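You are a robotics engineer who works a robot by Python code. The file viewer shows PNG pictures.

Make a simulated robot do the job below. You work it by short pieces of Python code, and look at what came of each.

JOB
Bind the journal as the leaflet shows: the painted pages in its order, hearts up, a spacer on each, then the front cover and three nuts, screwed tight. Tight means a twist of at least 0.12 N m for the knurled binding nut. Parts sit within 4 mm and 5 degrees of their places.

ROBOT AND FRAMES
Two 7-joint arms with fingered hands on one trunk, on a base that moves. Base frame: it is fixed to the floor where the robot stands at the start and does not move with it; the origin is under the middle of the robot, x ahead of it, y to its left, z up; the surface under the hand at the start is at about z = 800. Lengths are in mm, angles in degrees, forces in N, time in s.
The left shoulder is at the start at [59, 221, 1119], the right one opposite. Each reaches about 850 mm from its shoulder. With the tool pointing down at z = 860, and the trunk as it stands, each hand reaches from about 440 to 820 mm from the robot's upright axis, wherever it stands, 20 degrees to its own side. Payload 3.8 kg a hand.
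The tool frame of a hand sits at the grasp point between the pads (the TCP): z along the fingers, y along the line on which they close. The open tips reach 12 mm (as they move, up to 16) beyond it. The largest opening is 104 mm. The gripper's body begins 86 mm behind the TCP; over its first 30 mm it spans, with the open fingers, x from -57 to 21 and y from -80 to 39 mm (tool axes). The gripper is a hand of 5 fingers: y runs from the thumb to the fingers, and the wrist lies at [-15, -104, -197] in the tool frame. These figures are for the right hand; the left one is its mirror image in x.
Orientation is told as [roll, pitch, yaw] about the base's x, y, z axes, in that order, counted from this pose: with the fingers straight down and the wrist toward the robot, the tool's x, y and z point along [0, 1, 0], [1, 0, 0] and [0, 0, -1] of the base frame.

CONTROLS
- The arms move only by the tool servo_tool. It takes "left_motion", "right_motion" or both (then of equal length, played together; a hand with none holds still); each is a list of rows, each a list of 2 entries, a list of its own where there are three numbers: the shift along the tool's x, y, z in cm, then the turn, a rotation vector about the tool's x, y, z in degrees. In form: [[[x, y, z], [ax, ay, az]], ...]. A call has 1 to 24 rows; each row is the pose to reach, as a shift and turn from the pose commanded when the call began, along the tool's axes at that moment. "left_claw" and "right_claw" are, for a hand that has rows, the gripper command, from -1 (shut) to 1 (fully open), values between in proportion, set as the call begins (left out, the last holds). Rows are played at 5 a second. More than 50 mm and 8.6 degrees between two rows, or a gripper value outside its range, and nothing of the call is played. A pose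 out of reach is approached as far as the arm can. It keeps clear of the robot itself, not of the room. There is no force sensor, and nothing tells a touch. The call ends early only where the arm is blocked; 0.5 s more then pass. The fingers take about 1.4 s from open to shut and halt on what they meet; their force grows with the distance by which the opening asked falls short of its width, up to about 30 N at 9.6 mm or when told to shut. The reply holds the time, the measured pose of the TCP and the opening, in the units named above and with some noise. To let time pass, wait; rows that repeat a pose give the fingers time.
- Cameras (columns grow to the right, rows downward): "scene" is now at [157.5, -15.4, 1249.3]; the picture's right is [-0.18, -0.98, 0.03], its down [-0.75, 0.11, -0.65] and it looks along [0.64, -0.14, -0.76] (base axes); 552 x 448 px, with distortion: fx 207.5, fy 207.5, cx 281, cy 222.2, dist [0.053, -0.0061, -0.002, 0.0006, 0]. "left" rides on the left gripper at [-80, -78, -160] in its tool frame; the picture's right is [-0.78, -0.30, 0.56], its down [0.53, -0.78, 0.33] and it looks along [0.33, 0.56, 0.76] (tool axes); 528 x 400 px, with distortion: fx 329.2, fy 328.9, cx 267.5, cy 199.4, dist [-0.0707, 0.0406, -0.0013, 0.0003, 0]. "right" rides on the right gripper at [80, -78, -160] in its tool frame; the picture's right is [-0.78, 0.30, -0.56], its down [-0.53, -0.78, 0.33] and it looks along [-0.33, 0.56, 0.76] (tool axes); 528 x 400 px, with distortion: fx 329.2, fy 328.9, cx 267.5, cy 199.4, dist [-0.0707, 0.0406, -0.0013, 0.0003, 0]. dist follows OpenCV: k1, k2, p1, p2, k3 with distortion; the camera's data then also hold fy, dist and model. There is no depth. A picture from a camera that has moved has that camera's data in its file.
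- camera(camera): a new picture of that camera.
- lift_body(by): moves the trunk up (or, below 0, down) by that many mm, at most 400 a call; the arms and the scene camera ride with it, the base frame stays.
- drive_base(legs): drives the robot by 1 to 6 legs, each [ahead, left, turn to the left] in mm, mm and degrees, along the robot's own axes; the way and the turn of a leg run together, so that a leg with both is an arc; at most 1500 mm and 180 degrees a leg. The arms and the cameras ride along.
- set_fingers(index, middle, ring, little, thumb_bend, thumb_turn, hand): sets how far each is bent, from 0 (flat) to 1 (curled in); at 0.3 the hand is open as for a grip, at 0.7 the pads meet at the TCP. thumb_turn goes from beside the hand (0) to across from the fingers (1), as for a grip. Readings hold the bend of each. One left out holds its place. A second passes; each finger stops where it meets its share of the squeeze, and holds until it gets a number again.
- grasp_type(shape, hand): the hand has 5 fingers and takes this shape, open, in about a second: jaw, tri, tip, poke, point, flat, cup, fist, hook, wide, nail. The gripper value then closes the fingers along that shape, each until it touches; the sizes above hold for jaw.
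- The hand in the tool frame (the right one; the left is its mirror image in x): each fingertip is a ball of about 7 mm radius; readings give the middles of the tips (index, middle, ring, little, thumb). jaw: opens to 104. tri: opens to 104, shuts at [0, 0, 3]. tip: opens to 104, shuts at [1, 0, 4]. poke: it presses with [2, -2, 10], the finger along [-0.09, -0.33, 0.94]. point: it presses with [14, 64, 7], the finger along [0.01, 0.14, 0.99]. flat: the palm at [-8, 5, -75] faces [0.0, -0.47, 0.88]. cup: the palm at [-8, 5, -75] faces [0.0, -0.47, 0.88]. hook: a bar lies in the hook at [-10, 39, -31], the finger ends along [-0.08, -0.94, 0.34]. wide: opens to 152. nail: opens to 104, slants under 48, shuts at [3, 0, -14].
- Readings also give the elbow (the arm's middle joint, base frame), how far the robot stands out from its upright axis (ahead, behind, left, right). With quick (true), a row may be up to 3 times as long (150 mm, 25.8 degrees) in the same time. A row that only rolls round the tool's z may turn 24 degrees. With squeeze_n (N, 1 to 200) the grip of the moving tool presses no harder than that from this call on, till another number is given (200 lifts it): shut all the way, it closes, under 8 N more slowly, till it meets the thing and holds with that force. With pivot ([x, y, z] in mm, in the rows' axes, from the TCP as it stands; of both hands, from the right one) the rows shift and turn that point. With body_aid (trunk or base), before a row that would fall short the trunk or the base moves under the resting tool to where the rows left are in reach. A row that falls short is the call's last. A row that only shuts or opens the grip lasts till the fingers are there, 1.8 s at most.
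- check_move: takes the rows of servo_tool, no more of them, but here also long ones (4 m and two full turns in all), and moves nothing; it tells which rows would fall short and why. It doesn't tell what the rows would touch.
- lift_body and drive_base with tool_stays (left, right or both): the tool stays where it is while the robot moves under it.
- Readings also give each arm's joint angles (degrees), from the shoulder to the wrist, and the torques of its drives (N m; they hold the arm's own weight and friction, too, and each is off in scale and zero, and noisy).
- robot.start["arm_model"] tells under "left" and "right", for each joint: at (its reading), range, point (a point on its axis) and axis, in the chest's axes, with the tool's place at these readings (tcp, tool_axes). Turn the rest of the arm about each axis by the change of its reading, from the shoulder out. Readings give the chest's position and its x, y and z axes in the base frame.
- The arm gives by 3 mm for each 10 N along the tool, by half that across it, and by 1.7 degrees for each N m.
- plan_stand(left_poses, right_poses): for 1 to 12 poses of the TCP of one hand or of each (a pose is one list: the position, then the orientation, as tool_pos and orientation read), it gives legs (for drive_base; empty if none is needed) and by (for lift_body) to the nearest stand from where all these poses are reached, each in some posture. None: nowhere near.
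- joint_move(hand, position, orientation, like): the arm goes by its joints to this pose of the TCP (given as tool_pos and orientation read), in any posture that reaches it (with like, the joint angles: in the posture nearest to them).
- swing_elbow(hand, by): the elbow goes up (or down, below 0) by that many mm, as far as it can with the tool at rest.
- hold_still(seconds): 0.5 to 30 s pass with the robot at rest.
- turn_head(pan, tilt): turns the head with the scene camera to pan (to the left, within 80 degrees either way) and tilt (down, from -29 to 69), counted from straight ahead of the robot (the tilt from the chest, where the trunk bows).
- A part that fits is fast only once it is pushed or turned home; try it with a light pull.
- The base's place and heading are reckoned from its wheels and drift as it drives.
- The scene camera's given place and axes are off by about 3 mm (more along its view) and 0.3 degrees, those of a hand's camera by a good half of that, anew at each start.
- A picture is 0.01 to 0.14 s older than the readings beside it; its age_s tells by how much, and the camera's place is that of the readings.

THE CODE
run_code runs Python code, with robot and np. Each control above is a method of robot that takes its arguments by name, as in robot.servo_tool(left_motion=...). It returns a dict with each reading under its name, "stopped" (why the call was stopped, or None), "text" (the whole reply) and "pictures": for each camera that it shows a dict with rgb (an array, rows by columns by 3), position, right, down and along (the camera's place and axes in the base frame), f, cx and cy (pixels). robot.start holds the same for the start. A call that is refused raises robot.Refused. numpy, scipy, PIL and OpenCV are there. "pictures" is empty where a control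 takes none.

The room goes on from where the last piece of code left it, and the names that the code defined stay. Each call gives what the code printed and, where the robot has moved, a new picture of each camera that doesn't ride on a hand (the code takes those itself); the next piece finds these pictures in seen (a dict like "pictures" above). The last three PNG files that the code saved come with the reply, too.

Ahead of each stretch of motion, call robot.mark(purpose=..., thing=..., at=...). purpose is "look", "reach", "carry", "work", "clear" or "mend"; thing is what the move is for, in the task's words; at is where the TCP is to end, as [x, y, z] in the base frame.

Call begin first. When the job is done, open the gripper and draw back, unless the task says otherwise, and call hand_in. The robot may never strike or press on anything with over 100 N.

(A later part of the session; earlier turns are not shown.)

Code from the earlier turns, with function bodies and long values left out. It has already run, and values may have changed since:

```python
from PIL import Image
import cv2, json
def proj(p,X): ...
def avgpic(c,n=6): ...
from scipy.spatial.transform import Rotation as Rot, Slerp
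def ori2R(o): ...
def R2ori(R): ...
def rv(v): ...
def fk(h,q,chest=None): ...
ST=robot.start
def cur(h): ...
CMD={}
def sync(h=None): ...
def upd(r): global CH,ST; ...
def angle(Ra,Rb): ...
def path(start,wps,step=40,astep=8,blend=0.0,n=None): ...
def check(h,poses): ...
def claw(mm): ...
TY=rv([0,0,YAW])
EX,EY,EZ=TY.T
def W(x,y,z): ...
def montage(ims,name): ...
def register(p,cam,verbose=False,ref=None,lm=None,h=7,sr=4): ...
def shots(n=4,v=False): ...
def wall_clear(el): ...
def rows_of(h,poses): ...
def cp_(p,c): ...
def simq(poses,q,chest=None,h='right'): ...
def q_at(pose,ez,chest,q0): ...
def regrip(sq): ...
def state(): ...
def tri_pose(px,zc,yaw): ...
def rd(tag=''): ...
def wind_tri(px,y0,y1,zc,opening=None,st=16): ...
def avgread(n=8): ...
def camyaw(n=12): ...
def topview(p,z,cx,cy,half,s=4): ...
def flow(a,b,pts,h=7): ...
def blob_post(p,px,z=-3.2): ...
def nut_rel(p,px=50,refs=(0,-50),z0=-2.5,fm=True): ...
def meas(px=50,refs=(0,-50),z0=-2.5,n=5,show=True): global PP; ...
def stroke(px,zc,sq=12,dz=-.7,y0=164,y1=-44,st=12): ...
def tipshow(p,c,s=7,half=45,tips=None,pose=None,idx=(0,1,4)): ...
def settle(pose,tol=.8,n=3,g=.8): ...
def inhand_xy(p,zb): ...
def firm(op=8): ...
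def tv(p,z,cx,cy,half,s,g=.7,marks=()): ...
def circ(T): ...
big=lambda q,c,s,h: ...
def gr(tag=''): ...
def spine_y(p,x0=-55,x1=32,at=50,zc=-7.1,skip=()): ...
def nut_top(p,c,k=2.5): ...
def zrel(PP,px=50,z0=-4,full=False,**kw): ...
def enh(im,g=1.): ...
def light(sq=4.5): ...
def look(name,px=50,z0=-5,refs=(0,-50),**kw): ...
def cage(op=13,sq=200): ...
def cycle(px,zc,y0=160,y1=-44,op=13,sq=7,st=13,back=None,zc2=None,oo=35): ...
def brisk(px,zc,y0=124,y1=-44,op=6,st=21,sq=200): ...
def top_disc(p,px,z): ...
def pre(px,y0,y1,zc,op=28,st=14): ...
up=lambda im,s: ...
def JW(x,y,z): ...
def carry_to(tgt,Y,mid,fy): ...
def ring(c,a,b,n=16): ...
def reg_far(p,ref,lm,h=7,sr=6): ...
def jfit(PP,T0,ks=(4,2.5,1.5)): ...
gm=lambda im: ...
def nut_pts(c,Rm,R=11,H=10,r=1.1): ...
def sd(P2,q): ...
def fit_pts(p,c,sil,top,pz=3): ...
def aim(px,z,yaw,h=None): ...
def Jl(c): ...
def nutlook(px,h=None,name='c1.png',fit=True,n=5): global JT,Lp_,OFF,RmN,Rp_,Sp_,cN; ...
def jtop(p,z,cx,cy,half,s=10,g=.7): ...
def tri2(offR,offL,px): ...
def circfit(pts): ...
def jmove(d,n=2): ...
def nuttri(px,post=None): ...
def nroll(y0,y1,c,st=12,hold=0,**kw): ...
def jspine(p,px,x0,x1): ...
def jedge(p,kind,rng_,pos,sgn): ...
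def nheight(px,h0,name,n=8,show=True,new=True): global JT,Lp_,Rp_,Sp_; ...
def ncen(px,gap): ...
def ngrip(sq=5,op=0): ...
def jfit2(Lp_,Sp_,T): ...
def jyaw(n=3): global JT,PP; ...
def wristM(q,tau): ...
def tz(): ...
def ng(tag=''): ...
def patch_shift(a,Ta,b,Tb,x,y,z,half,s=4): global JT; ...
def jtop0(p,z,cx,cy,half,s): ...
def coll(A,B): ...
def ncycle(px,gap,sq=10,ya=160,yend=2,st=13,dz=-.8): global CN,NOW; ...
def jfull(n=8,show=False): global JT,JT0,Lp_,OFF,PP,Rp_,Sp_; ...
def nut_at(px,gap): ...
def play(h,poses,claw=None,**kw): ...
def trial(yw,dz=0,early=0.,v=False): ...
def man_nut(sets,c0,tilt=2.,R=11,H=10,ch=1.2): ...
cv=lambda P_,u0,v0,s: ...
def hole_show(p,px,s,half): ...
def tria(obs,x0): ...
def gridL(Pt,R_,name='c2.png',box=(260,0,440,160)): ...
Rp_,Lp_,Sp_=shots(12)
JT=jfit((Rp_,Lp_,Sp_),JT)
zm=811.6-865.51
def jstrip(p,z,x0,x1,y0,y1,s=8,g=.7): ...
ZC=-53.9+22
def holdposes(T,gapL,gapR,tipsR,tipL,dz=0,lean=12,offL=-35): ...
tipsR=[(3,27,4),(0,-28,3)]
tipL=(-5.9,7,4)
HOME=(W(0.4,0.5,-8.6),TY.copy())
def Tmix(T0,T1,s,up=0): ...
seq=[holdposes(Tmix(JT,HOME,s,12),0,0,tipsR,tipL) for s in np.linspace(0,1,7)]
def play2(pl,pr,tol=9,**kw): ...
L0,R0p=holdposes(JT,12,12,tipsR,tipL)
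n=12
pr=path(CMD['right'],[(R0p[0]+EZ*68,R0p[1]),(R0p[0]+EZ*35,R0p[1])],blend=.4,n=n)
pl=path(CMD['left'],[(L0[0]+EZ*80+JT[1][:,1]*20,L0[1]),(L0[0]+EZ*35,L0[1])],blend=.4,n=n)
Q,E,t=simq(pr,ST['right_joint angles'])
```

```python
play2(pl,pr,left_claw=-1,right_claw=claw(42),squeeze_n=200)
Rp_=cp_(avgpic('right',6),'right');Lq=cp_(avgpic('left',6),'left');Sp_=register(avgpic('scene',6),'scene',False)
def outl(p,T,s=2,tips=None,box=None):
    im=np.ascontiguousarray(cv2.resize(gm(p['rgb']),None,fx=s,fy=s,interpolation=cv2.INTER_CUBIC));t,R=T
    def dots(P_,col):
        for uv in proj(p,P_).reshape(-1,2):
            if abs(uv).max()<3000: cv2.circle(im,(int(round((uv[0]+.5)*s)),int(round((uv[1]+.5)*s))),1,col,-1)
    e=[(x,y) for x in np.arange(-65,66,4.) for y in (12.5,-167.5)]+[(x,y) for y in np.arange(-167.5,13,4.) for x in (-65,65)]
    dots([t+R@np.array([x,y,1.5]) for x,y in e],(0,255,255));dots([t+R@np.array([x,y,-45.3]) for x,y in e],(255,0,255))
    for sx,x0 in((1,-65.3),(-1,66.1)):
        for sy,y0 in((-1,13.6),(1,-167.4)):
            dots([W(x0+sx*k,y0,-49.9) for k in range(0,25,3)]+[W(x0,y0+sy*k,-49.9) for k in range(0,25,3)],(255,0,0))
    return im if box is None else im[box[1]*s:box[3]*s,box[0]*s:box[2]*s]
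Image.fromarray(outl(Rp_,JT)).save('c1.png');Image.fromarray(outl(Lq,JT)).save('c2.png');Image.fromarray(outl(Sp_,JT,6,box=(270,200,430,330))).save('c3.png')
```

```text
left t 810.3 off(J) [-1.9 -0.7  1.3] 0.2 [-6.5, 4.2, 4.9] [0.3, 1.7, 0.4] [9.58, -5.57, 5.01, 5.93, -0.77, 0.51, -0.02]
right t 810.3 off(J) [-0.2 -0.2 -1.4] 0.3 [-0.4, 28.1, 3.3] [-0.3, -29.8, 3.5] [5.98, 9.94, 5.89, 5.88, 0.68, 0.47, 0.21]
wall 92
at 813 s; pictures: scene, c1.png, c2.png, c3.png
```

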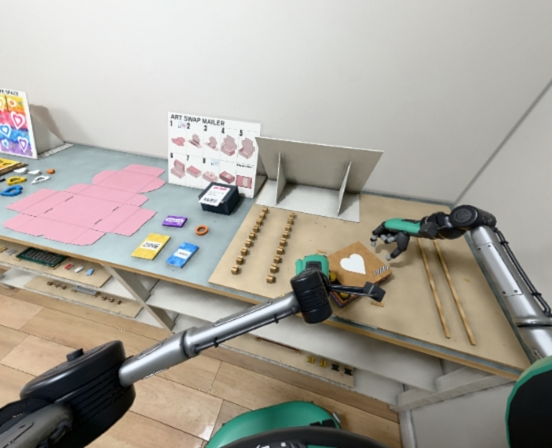

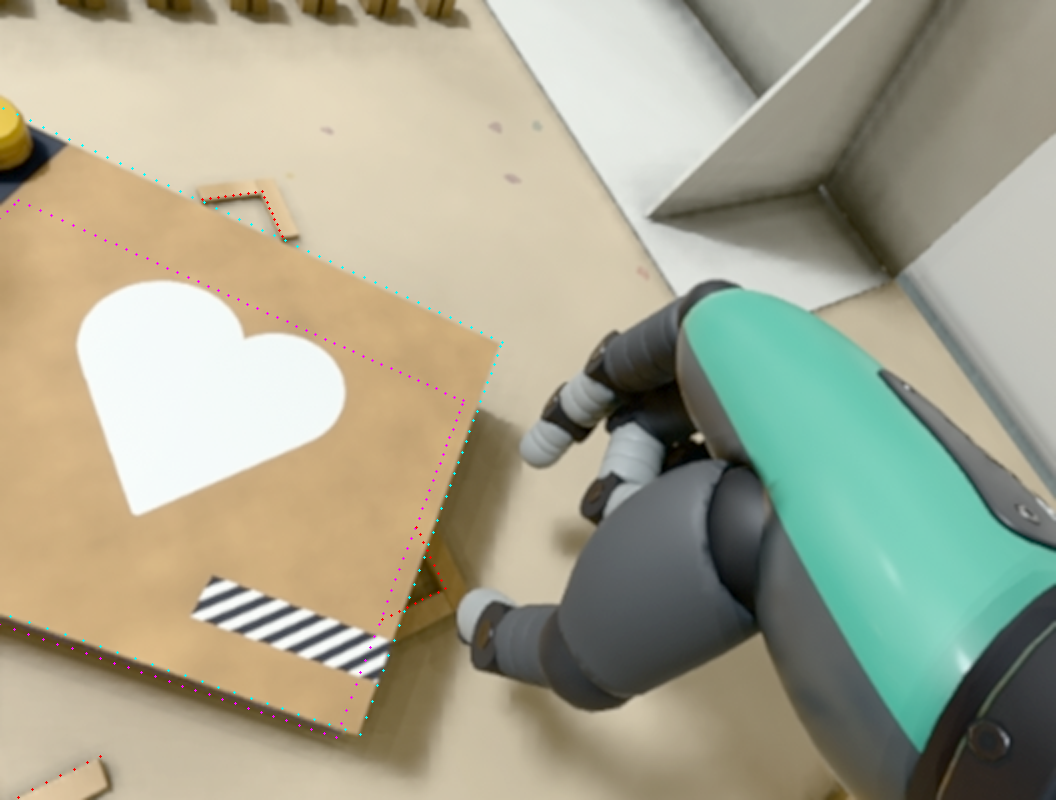

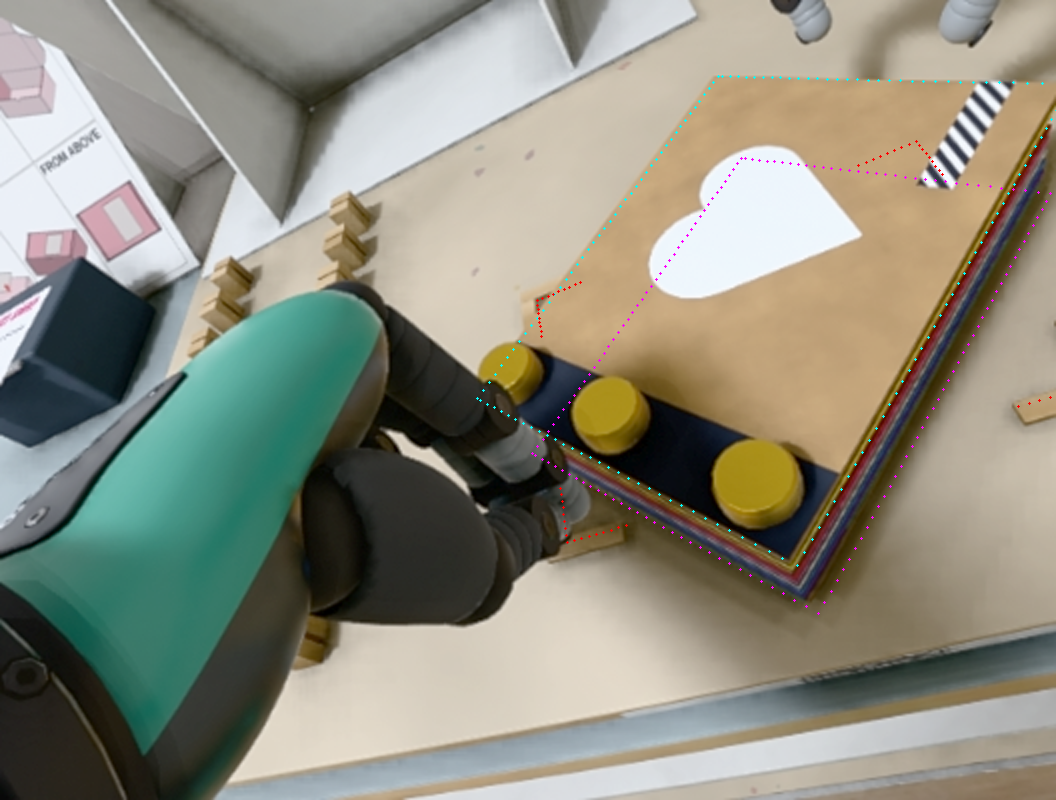

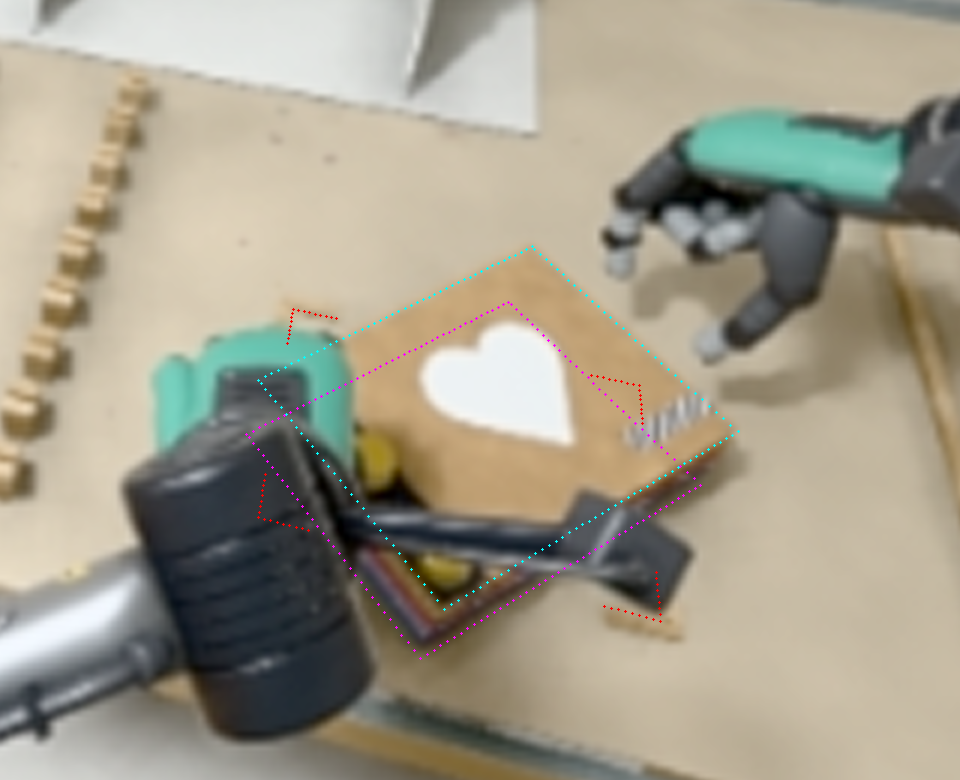

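```python
tipsR=[(.5,28.1,3.3),(.5,-29.8,3.5)];tipL=(-6.5,4.2,4.9)
TJ0=(JT[0].copy(),JT[1].copy())
ps=[holdposes(TJ0,g,g,tipsR,tipL,dz) for g,dz in ((11,20),(9,5),(5,0),(1,0))]
Q,E,t=simq([p[1] for p in ps],ST['right_joint angles']);print(t);assert min(wall_clear(e) for e in E)>55
play2([p[0] for p in ps],[p[1] for p in ps])
def look3(T,n=6):
    global Rp_,Lq,Sp_
    Rp_=cp_(avgpic('right',n),'right');Lq=cp_(avgpic('left',n),'left');Sp_=register(avgpic('scene',n),'scene',False)
    Image.fromarray(outl(Rp_,T)).save('c1.png');Image.fromarray(outl(Lq,T)).save('c2.png');Image.fromarray(outl(Sp_,T,6,box=(270,200,430,330))).save('c3.png')
look3(JT);print(ST['left_fingertips'])
```

```text
wall 93 table 159 err 0.0 min|j6| 73 margin [69, 58, 131, 48, 101, 39, 146] maxdq 1
left t 816.4 off(J) [-1.1 -0.4 -0.6] 0.2 [-6.7, -4.4, 1.1] [1.3, 9.5, -2.0] [9.83, -6.06, 4.91, 5.45, -0.78, 0.55, 0.04]
right t 816.4 off(J) [ 1.  -2.5 -1.6] 0.3 [-0.4, 28.1, 3.3] [-0.3, -29.8, 3.5] [6.18, 10.34, 5.79, 5.7, 0.86, 0.43, 0.15]
wall 100
[[-6.7, -4.4, 1.1], [11.1, -0.4, 1.9], [27.8, 4.0, -0.1], [43.2, 5.9, -11.2], [1.3, 9.5, -2.0]]
at 817 s; pictures: scene, c1.png, c2.png, c3.png
```

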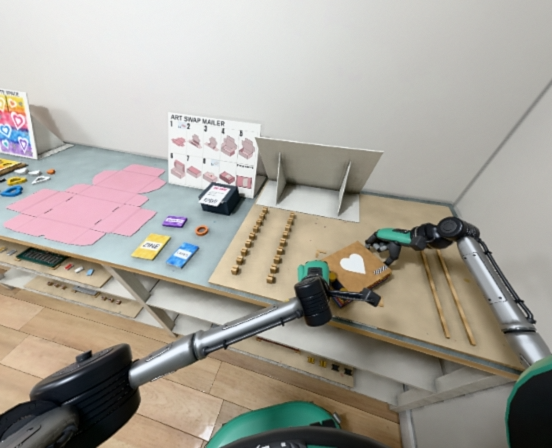

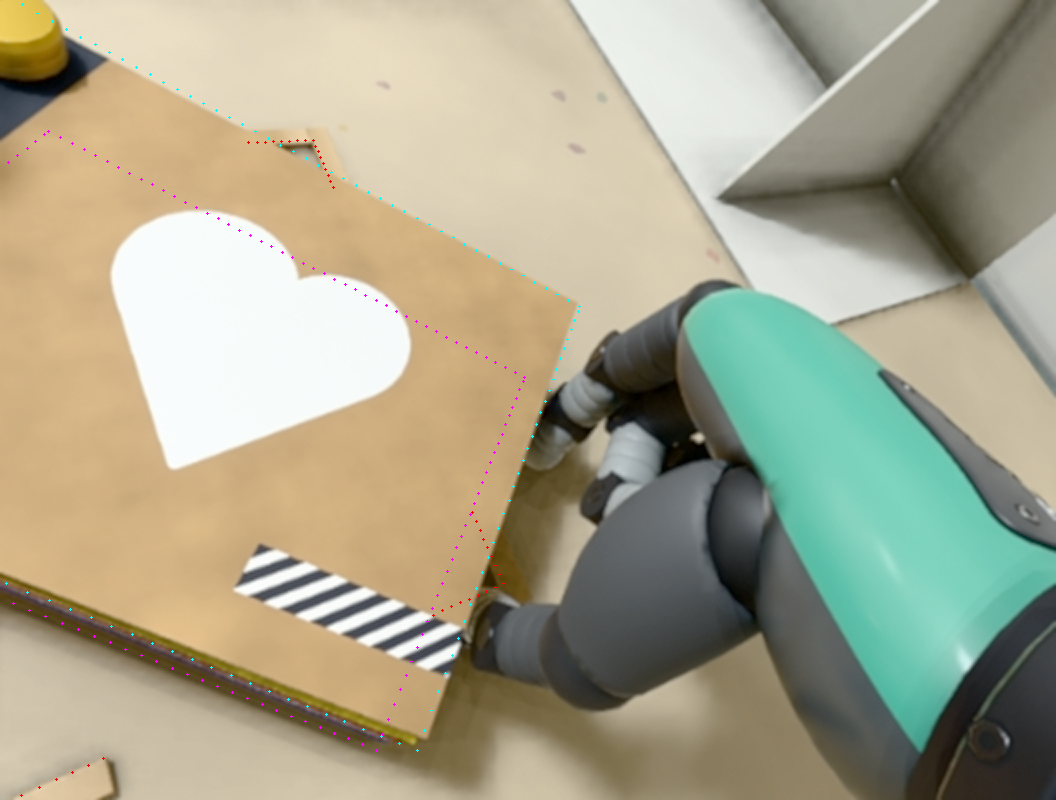

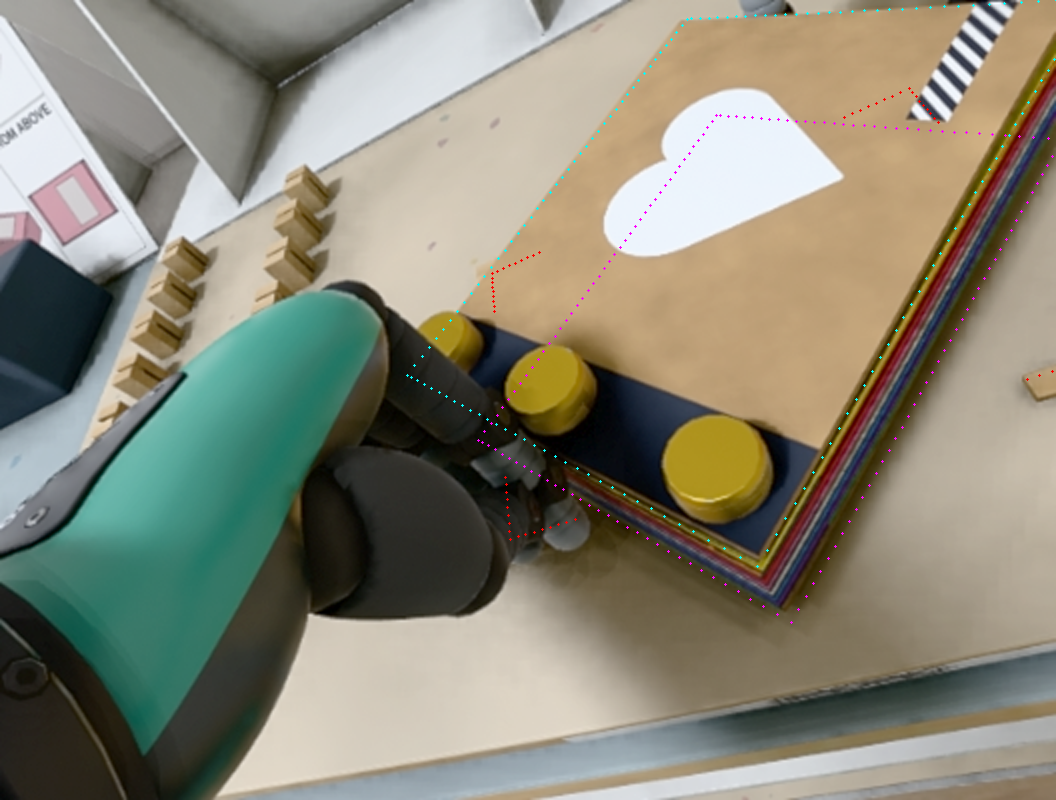

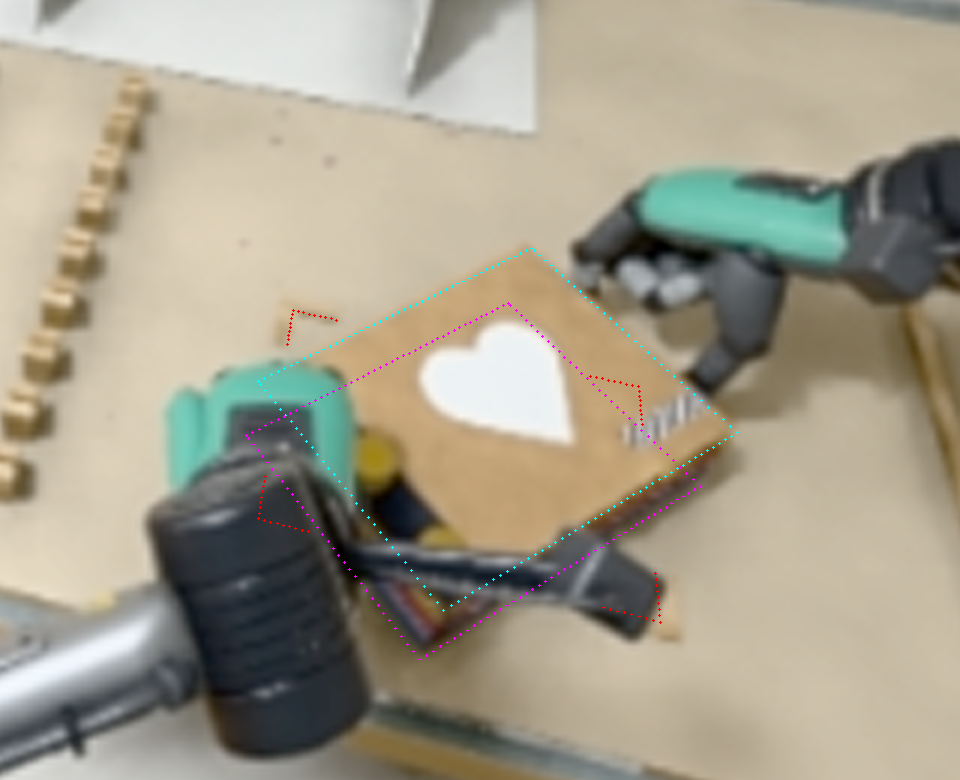

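```python
def holdposes(T,gapL,gapR,tipsR,tipsL,dz=0,lean=18,offL=0):
    t,R=T;J=lambda x,y,z:t+R@np.array([x,y,z+8.6]);out=[]
    for sg,tips,yf,g,off in((1,tipsL,12.5,gapL,offL),(-1,tipsR,-167.5,gapR,0)):
        Rr=R@rv([-sg*lean,0,0])@ori2R([0,0,0]);assert sg*(-Rr[:,2]@R[:,1])>0
        d=(Rr@(np.array(tips[0])-tips[1]))@R;Rr=R@rv([0,0,off-np.degrees(np.arctan2(d[1],d[0]))])@R.T@Rr
        out.append((J(0,yf+sg*(7.3+g),ZC+dz)-Rr@(np.array(tips[0])+tips[1])/2,Rr))
    return out
tipsL=[(-.5,22,3.3),(-.5,-23,3.5)]
Lg,Rg_=holdposes(TJ0,10,4,tipsR,tipsL);print(Lg[0].round(),R2ori(Lg[1]),Rg_[0].round(),R2ori(Rg_[1]))
seq=[holdposes(Tmix(TJ0,HOME,s,12),-3,-3,tipsR,tipsL) for s in np.linspace(0,1,7)]
pl=path(CMD['left'],[(CMD['left'][0]+TJ0[1][:,1]*7,CMD['left'][1]),Lg],blend=.3);pr=path(CMD['right'],[Rg_],n=len(pl))
Q,E,t=simq(pl+[s[0] for s in seq],ST['left_joint angles'],h='left');print(t);print(Q.round());print(E[-8].round(),E[-1].round())
Q,E,t=simq(pr+[s[1] for s in seq],ST['right_joint angles']);print(t)
print(robot.check_move(left_motion=rows_of('left',pl+[s[0] for s in seq]),right_motion=rows_of('right',pr+[s[1] for s in seq]))['text'].split('\n')[0])
```

```text
[389. -55. 837.] [-18.11  -0.04  39.72] [ 524. -217.  837.] [17.89 -0.04 39.86]
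wall 654 table 240 err 0.0 min|j6| 57 margin [98, 16, 69, 46, 135, 24, 74] maxdq 10
[[ 39.   5. -78.  98.  -3. -76.  78.]
 [ 37.   3. -77.  97.  -6. -80.  83.]
 [ 35.   1. -76.  96.  -8. -84.  88.]
 [ 34.  -1. -74.  94. -10. -87.  93.]
 [ 32.  -4. -73.  92. -12. -90.  98.]
 [ 33.  -7. -72.  90. -12. -91.  98.]
 [ 35.  -3. -71.  92.  -7. -85.  91.]
 [ 37.  -0. -70.  92.  -2. -79.  84.]
 [ 40.   2. -69.  91.   5. -73.  77.]
 [ 42.   3. -68.  89.  12. -68.  69.]
 [ 45.   4. -68.  85.  20. -62.  59.]
 [ 48.   4. -68.  80.  29. -57.  49.]]
[ 72. 203. 972.] [ 123.  263. 1021.]
wall 97 table 153 err 0.0 min|j6| 68 margin [47, 38, 121, 19, 98, 37, 144] maxdq 8
every row is in reach
at 817 s; pictures: scene
```

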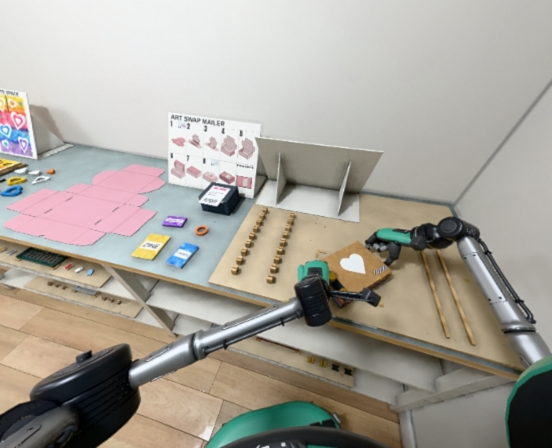

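```python
Lg,Rg_=holdposes(TJ0,11,4,tipsR,tipsL,dz=2)
pl=path(CMD['left'],[(CMD['left'][0]+TJ0[1][:,1]*8+EZ*2,CMD['left'][1]),Lg],blend=.3);pr=path(CMD['right'],[Rg_],n=len(pl))
play2(pl,pr,left_claw=claw(30))
upd(robot.grasp_type(shape='tip',hand='left'));print(ST['left_fingertips'])
ps=[holdposes(TJ0,g,gr,tipsR,tipsL,0) for g,gr in ((9,3.5),(7,3),(5,2.5),(3,2))]
play2([p[0] for p in ps],[p[1] for p in ps],left_claw=claw(32))
look3(JT);print(ST['left_fingertips'])
```

```text
left t 818.2 off(J) [-1.4 -1.5  0.5] 0.2 [-5.6, 22.1, 3.3] [0.7, -21.9, 3.3] [9.76, -8.4, 3.06, 6.01, -0.68, 0.1, -0.07]
right t 818.2 off(J) [ 0.1 -1.2 -2.1] 0.3 [-0.4, 28.1, 3.3] [-0.3, -29.8, 3.5] [6.73, 10.81, 5.61, 5.84, 0.95, 0.3, 0.15]
wall 103
[[0.4, 54.1, 3.9], [9.0, -3.1, -44.2], [24.8, -7.4, -52.3], [36.6, -9.6, -55.6], [-0.3, -58.1, 1.9]]
left t 820.6 off(J) [-1.   0.4 -0.7] 0.4 [-0.3, 23.6, 3.8] [-0.3, -25.8, 3.5] [9.97, -7.69, 4.92, 5.69, -0.76, 0.16, -0.1]
right t 820.6 off(J) [ 0.1 -0.8 -1.9] 0.3 [-0.4, 28.1, 3.3] [-0.3, -29.8, 3.5] [6.59, 10.64, 5.74, 5.93, 0.99, 0.34, 0.13]
wall 107
[[-0.3, 23.6, 3.8], [8.8, -3.5, -47.8], [24.0, -7.2, -56.3], [36.0, -8.4, -62.2], [-0.3, -25.8, 3.5]]
at 821 s; pictures: scene, c1.png, c2.png, c3.png
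```

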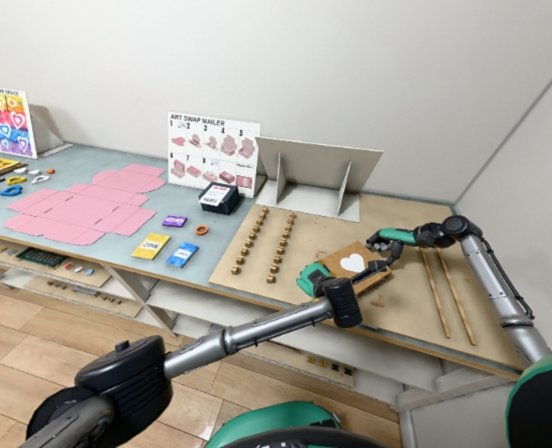

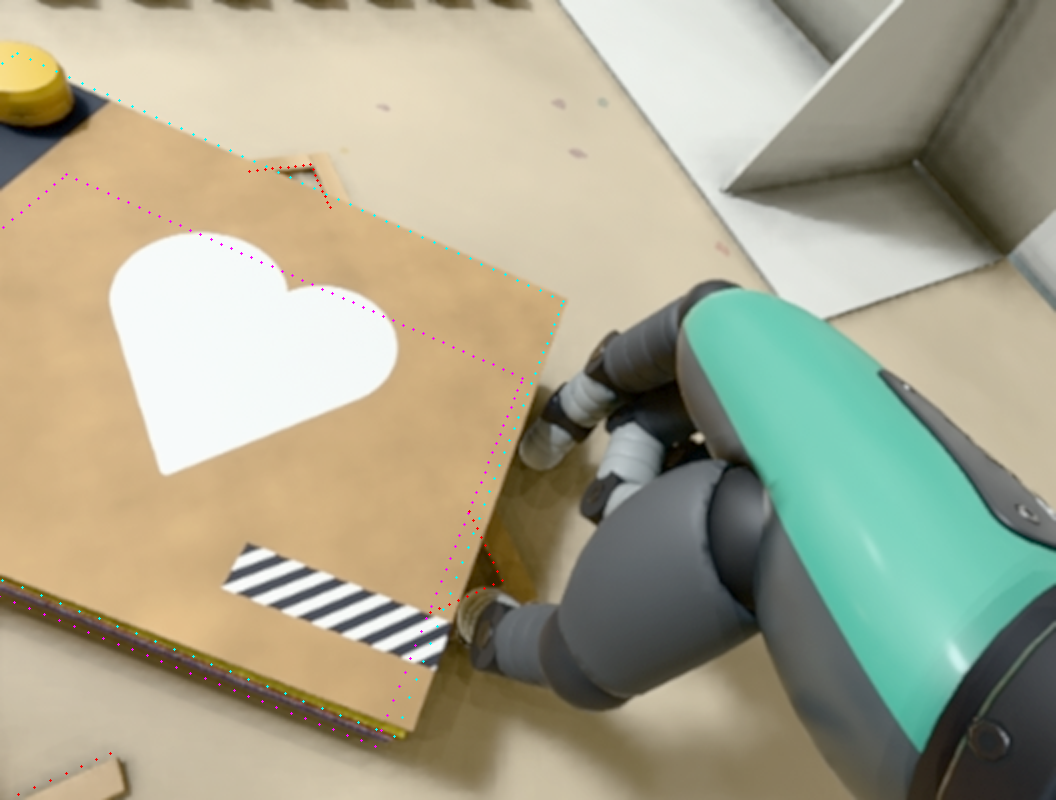

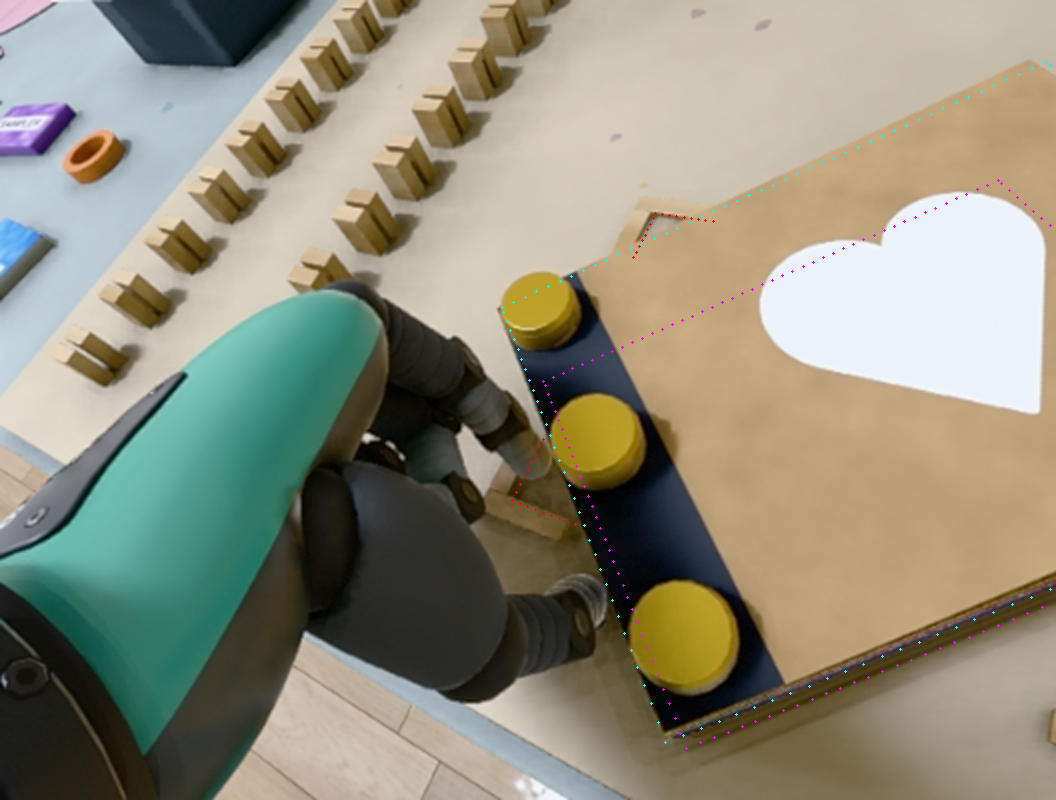

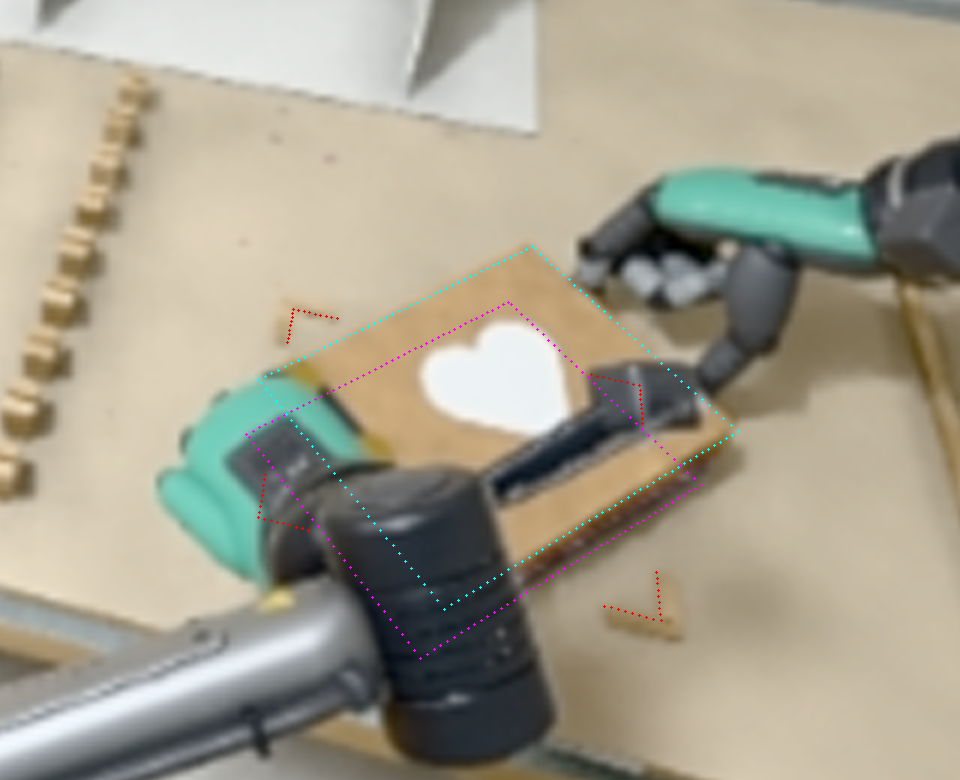

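```python
TAU0={h:np.array(ST[h+'_joint torques']) for h in('left','right')}
def force(h,tau0=None):
    pp,RR,pts,ax=fk(h,np.array(ST[h+'_joint angles']),None);Jv=np.cross(ax,pp-pts)/1000
    w=np.array([1,1,1,1,3,3,3.]);d=np.array(ST[h+'_joint torques'])-(TAU0[h] if tau0 is None else tau0)
    return np.linalg.lstsq(Jv*w[:,None],d*w,rcond=None)[0]
for g in (-1.5,-4):
    L_,R_=holdposes(TJ0,g,g,tipsR,tipsL,0);play2([L_],[R_]);print(g,'F left',(force('left')@JT[1]).round(1),'F right',(force('right')@JT[1]).round(1))
    if abs(force('left')@JT[1][:,1])>11: break
look3(JT)
```

```text
left t 821.3 off(J) [-1.9  2.4 -0.9] 0.4 [-0.8, 20.8, 4.9] [0.0, -22.4, 3.2] [10.44, -8.66, 5.15, 5.52, -0.82, 0.61, 0.0]
right t 821.3 off(J) [ 0.1 -1.1 -0.4] 0.4 [0.2, 28.1, 4.5] [-0.3, -29.8, 3.5] [6.69, 9.74, 5.27, 5.67, 1.11, 0.26, 0.2]
wall 104
-1.5 F left [ 0.4 -2.6 -0.5] F right [ 0.9  1.1 -0.9]
left t 822.0 off(J) [ 0.5  2.6 -0. ] 0.7 [-0.9, 23.2, 3.5] [1.4, -22.9, 2.5] [11.23, -9.44, 4.92, 6.05, -0.9, 1.76, 0.07]
right t 822.0 off(J) [ 0.8 -3.4  0.4] 0.5 [0.2, 28.1, 4.5] [-0.3, -28.6, 2.7] [6.01, 7.68, 3.93, 7.1, 2.19, -0.08, 0.4]
wall 109
-4 F left [ 1.3 -8.5 -2.7] F right [ 1.8  6.3 -0.2]
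at 822 s; pictures: scene, c1.png, c2.png, c3.png
```

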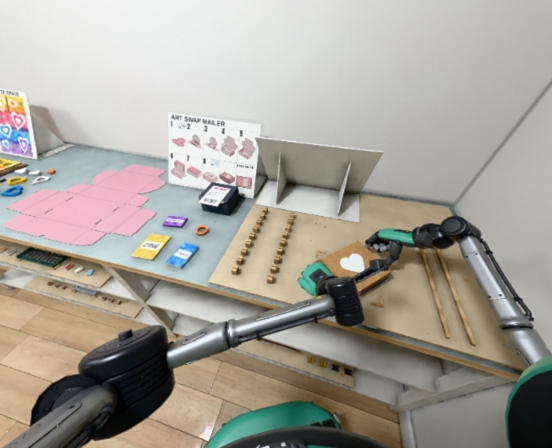

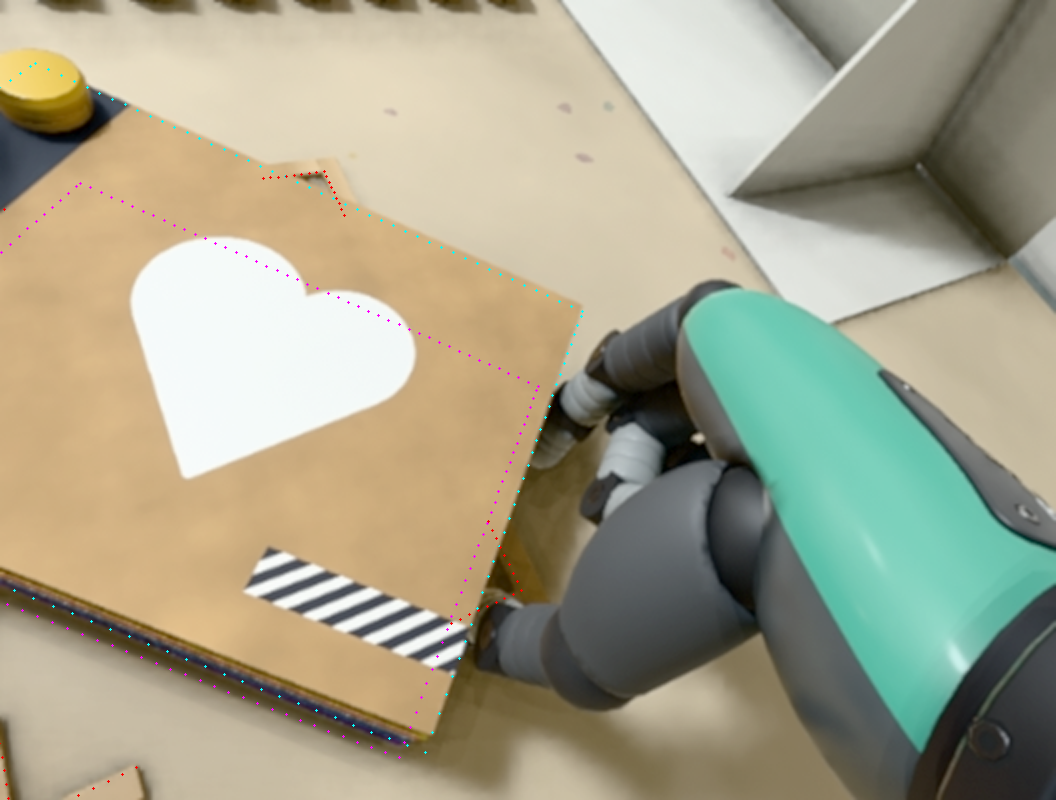

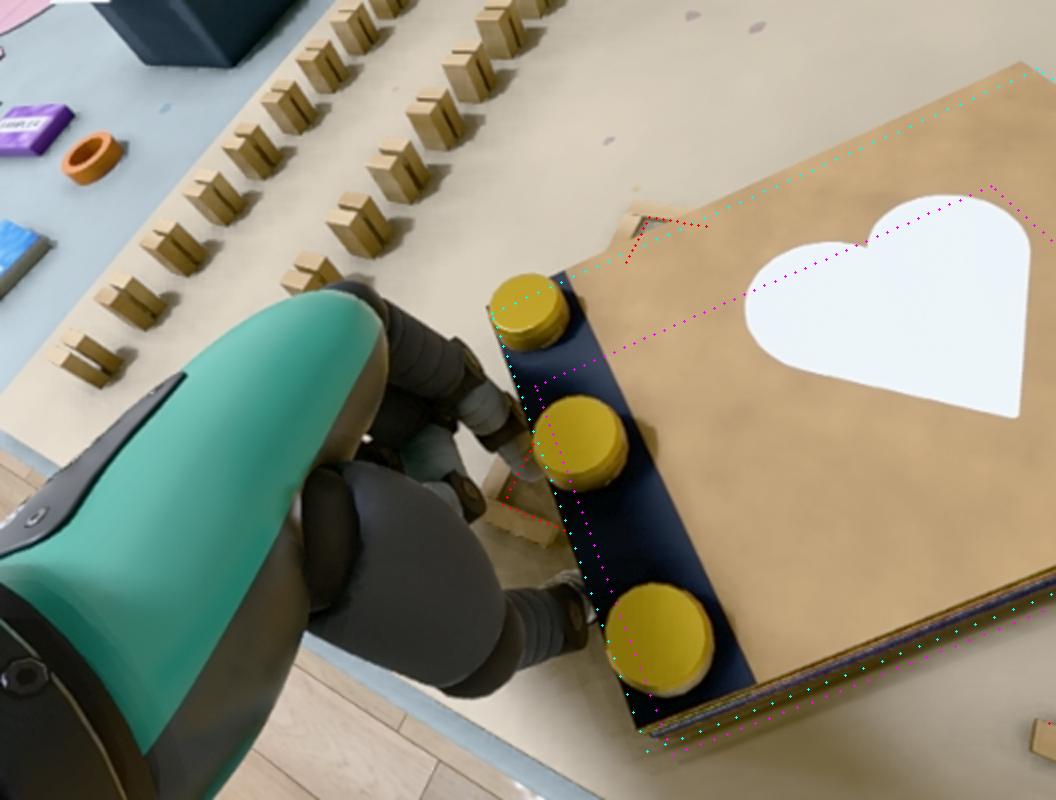

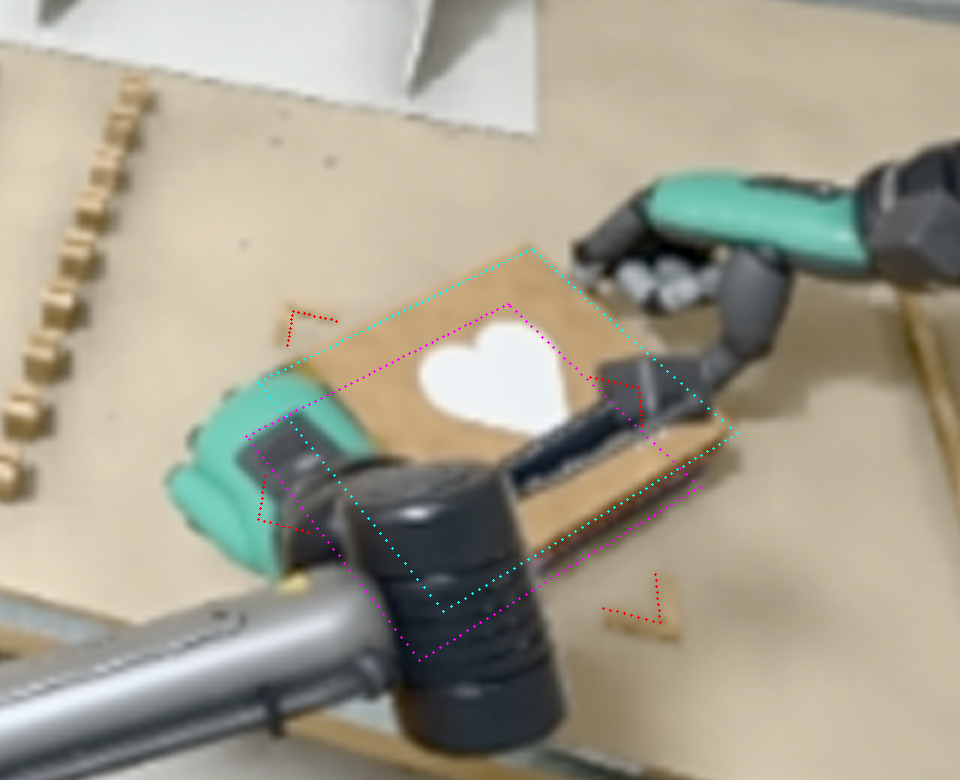

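```python
G=-5.5
ps=[holdposes(TJ0,G,G,tipsR,tipsL,dz) for dz in (0,1,4,8,12)]
play2([p[0] for p in ps],[p[1] for p in ps]);print('F left',(force('left')@JT[1]).round(1),'F right',(force('right')@JT[1]).round(1))
look3((TJ0[0]+EZ*11,TJ0[1]))
```

```text
left t 823.5 off(J) [-0.7  1.7 -1. ] 0.7 [-0.3, 22.6, 3.6] [1.8, -23.8, 3.3] [12.15, -9.92, 7.12, 6.07, -1.67, 2.31, 0.13]
right t 823.5 off(J) [ 0.1 -4.5  0.4] 0.8 [0.4, 28.7, 4.0] [-0.3, -28.6, 2.7] [5.5, 7.49, 2.35, 6.42, 2.33, -0.44, 0.27]
wall 106
F left [  3.2 -11.8  -1.5] F right [ 1.5  7.9 -1.8]
at 826 s; pictures: scene, c1.png, c2.png, c3.png
```

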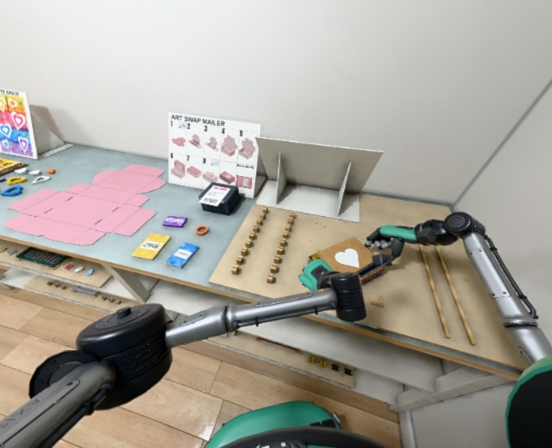

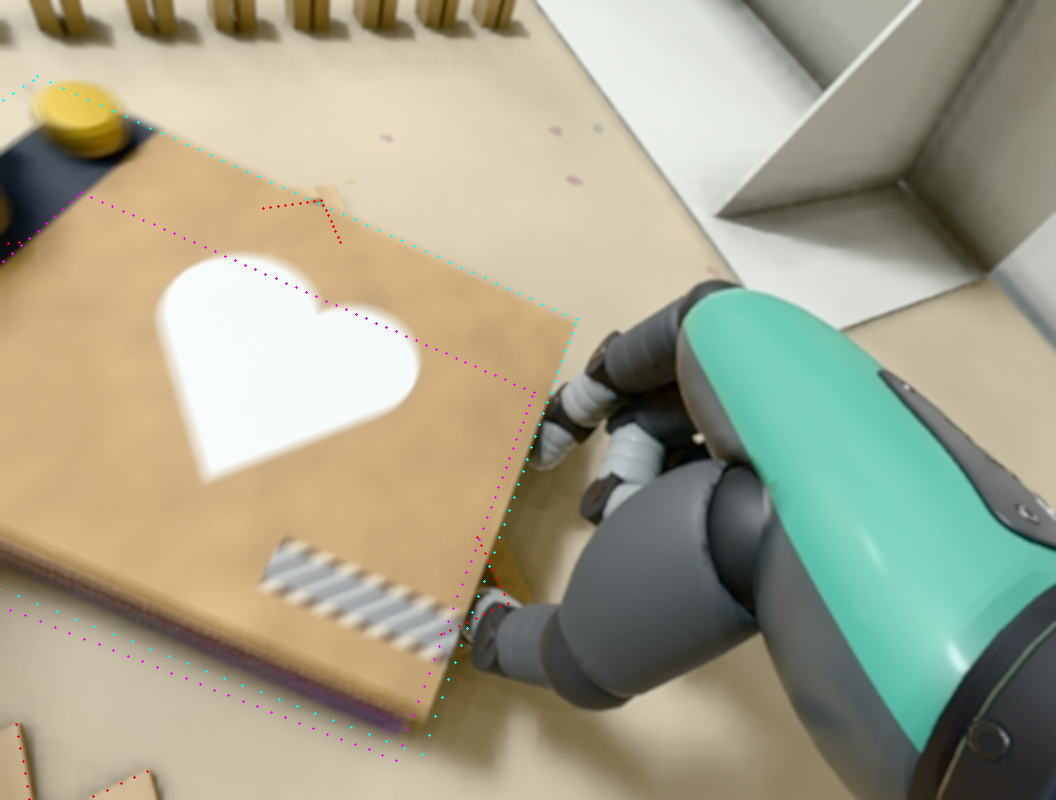

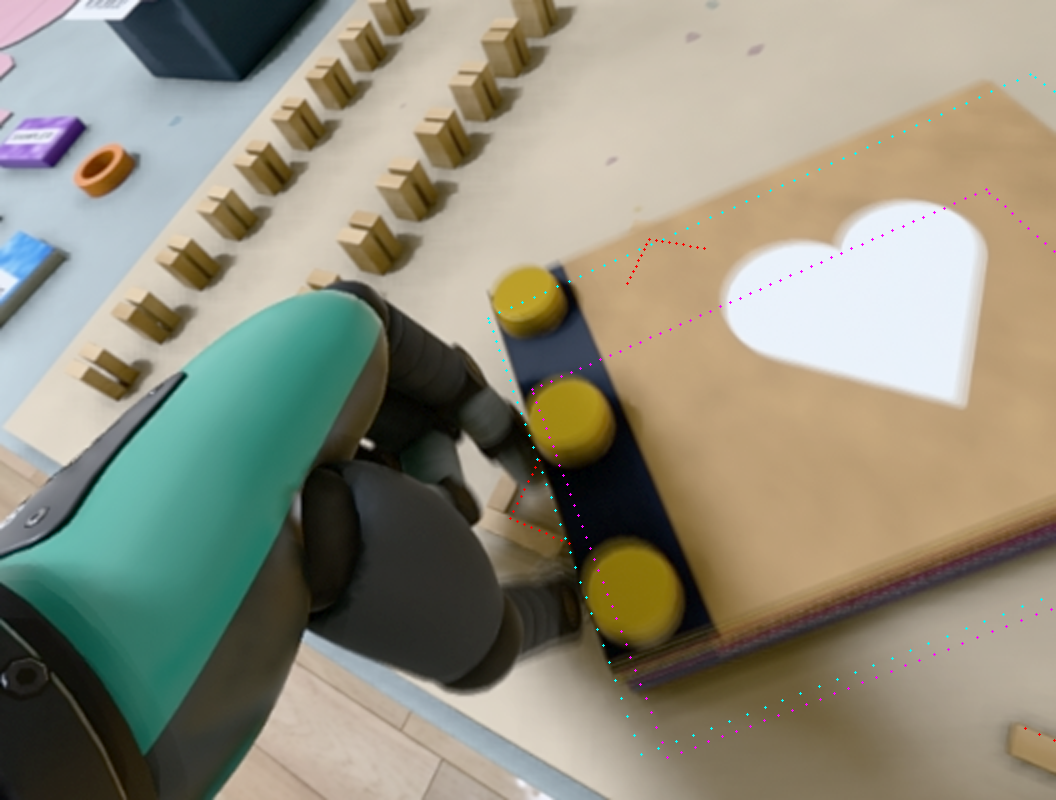

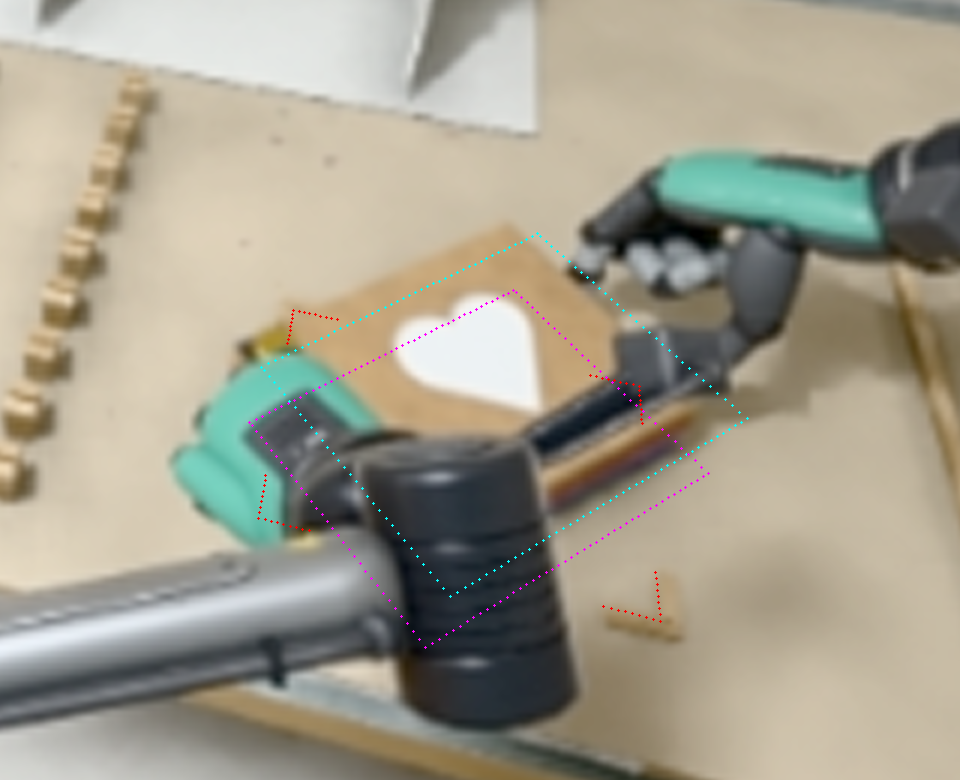

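```python
look3(TJ0,5)
for k in ('left','right'): print(Rp_.get('age_s'),Lq.get('age_s'))
print(ST['time'])
```

```text
0.052 0.049
0.052 0.049
823.5
at 831 s; pictures: c1.png, c2.png, c3.png
```

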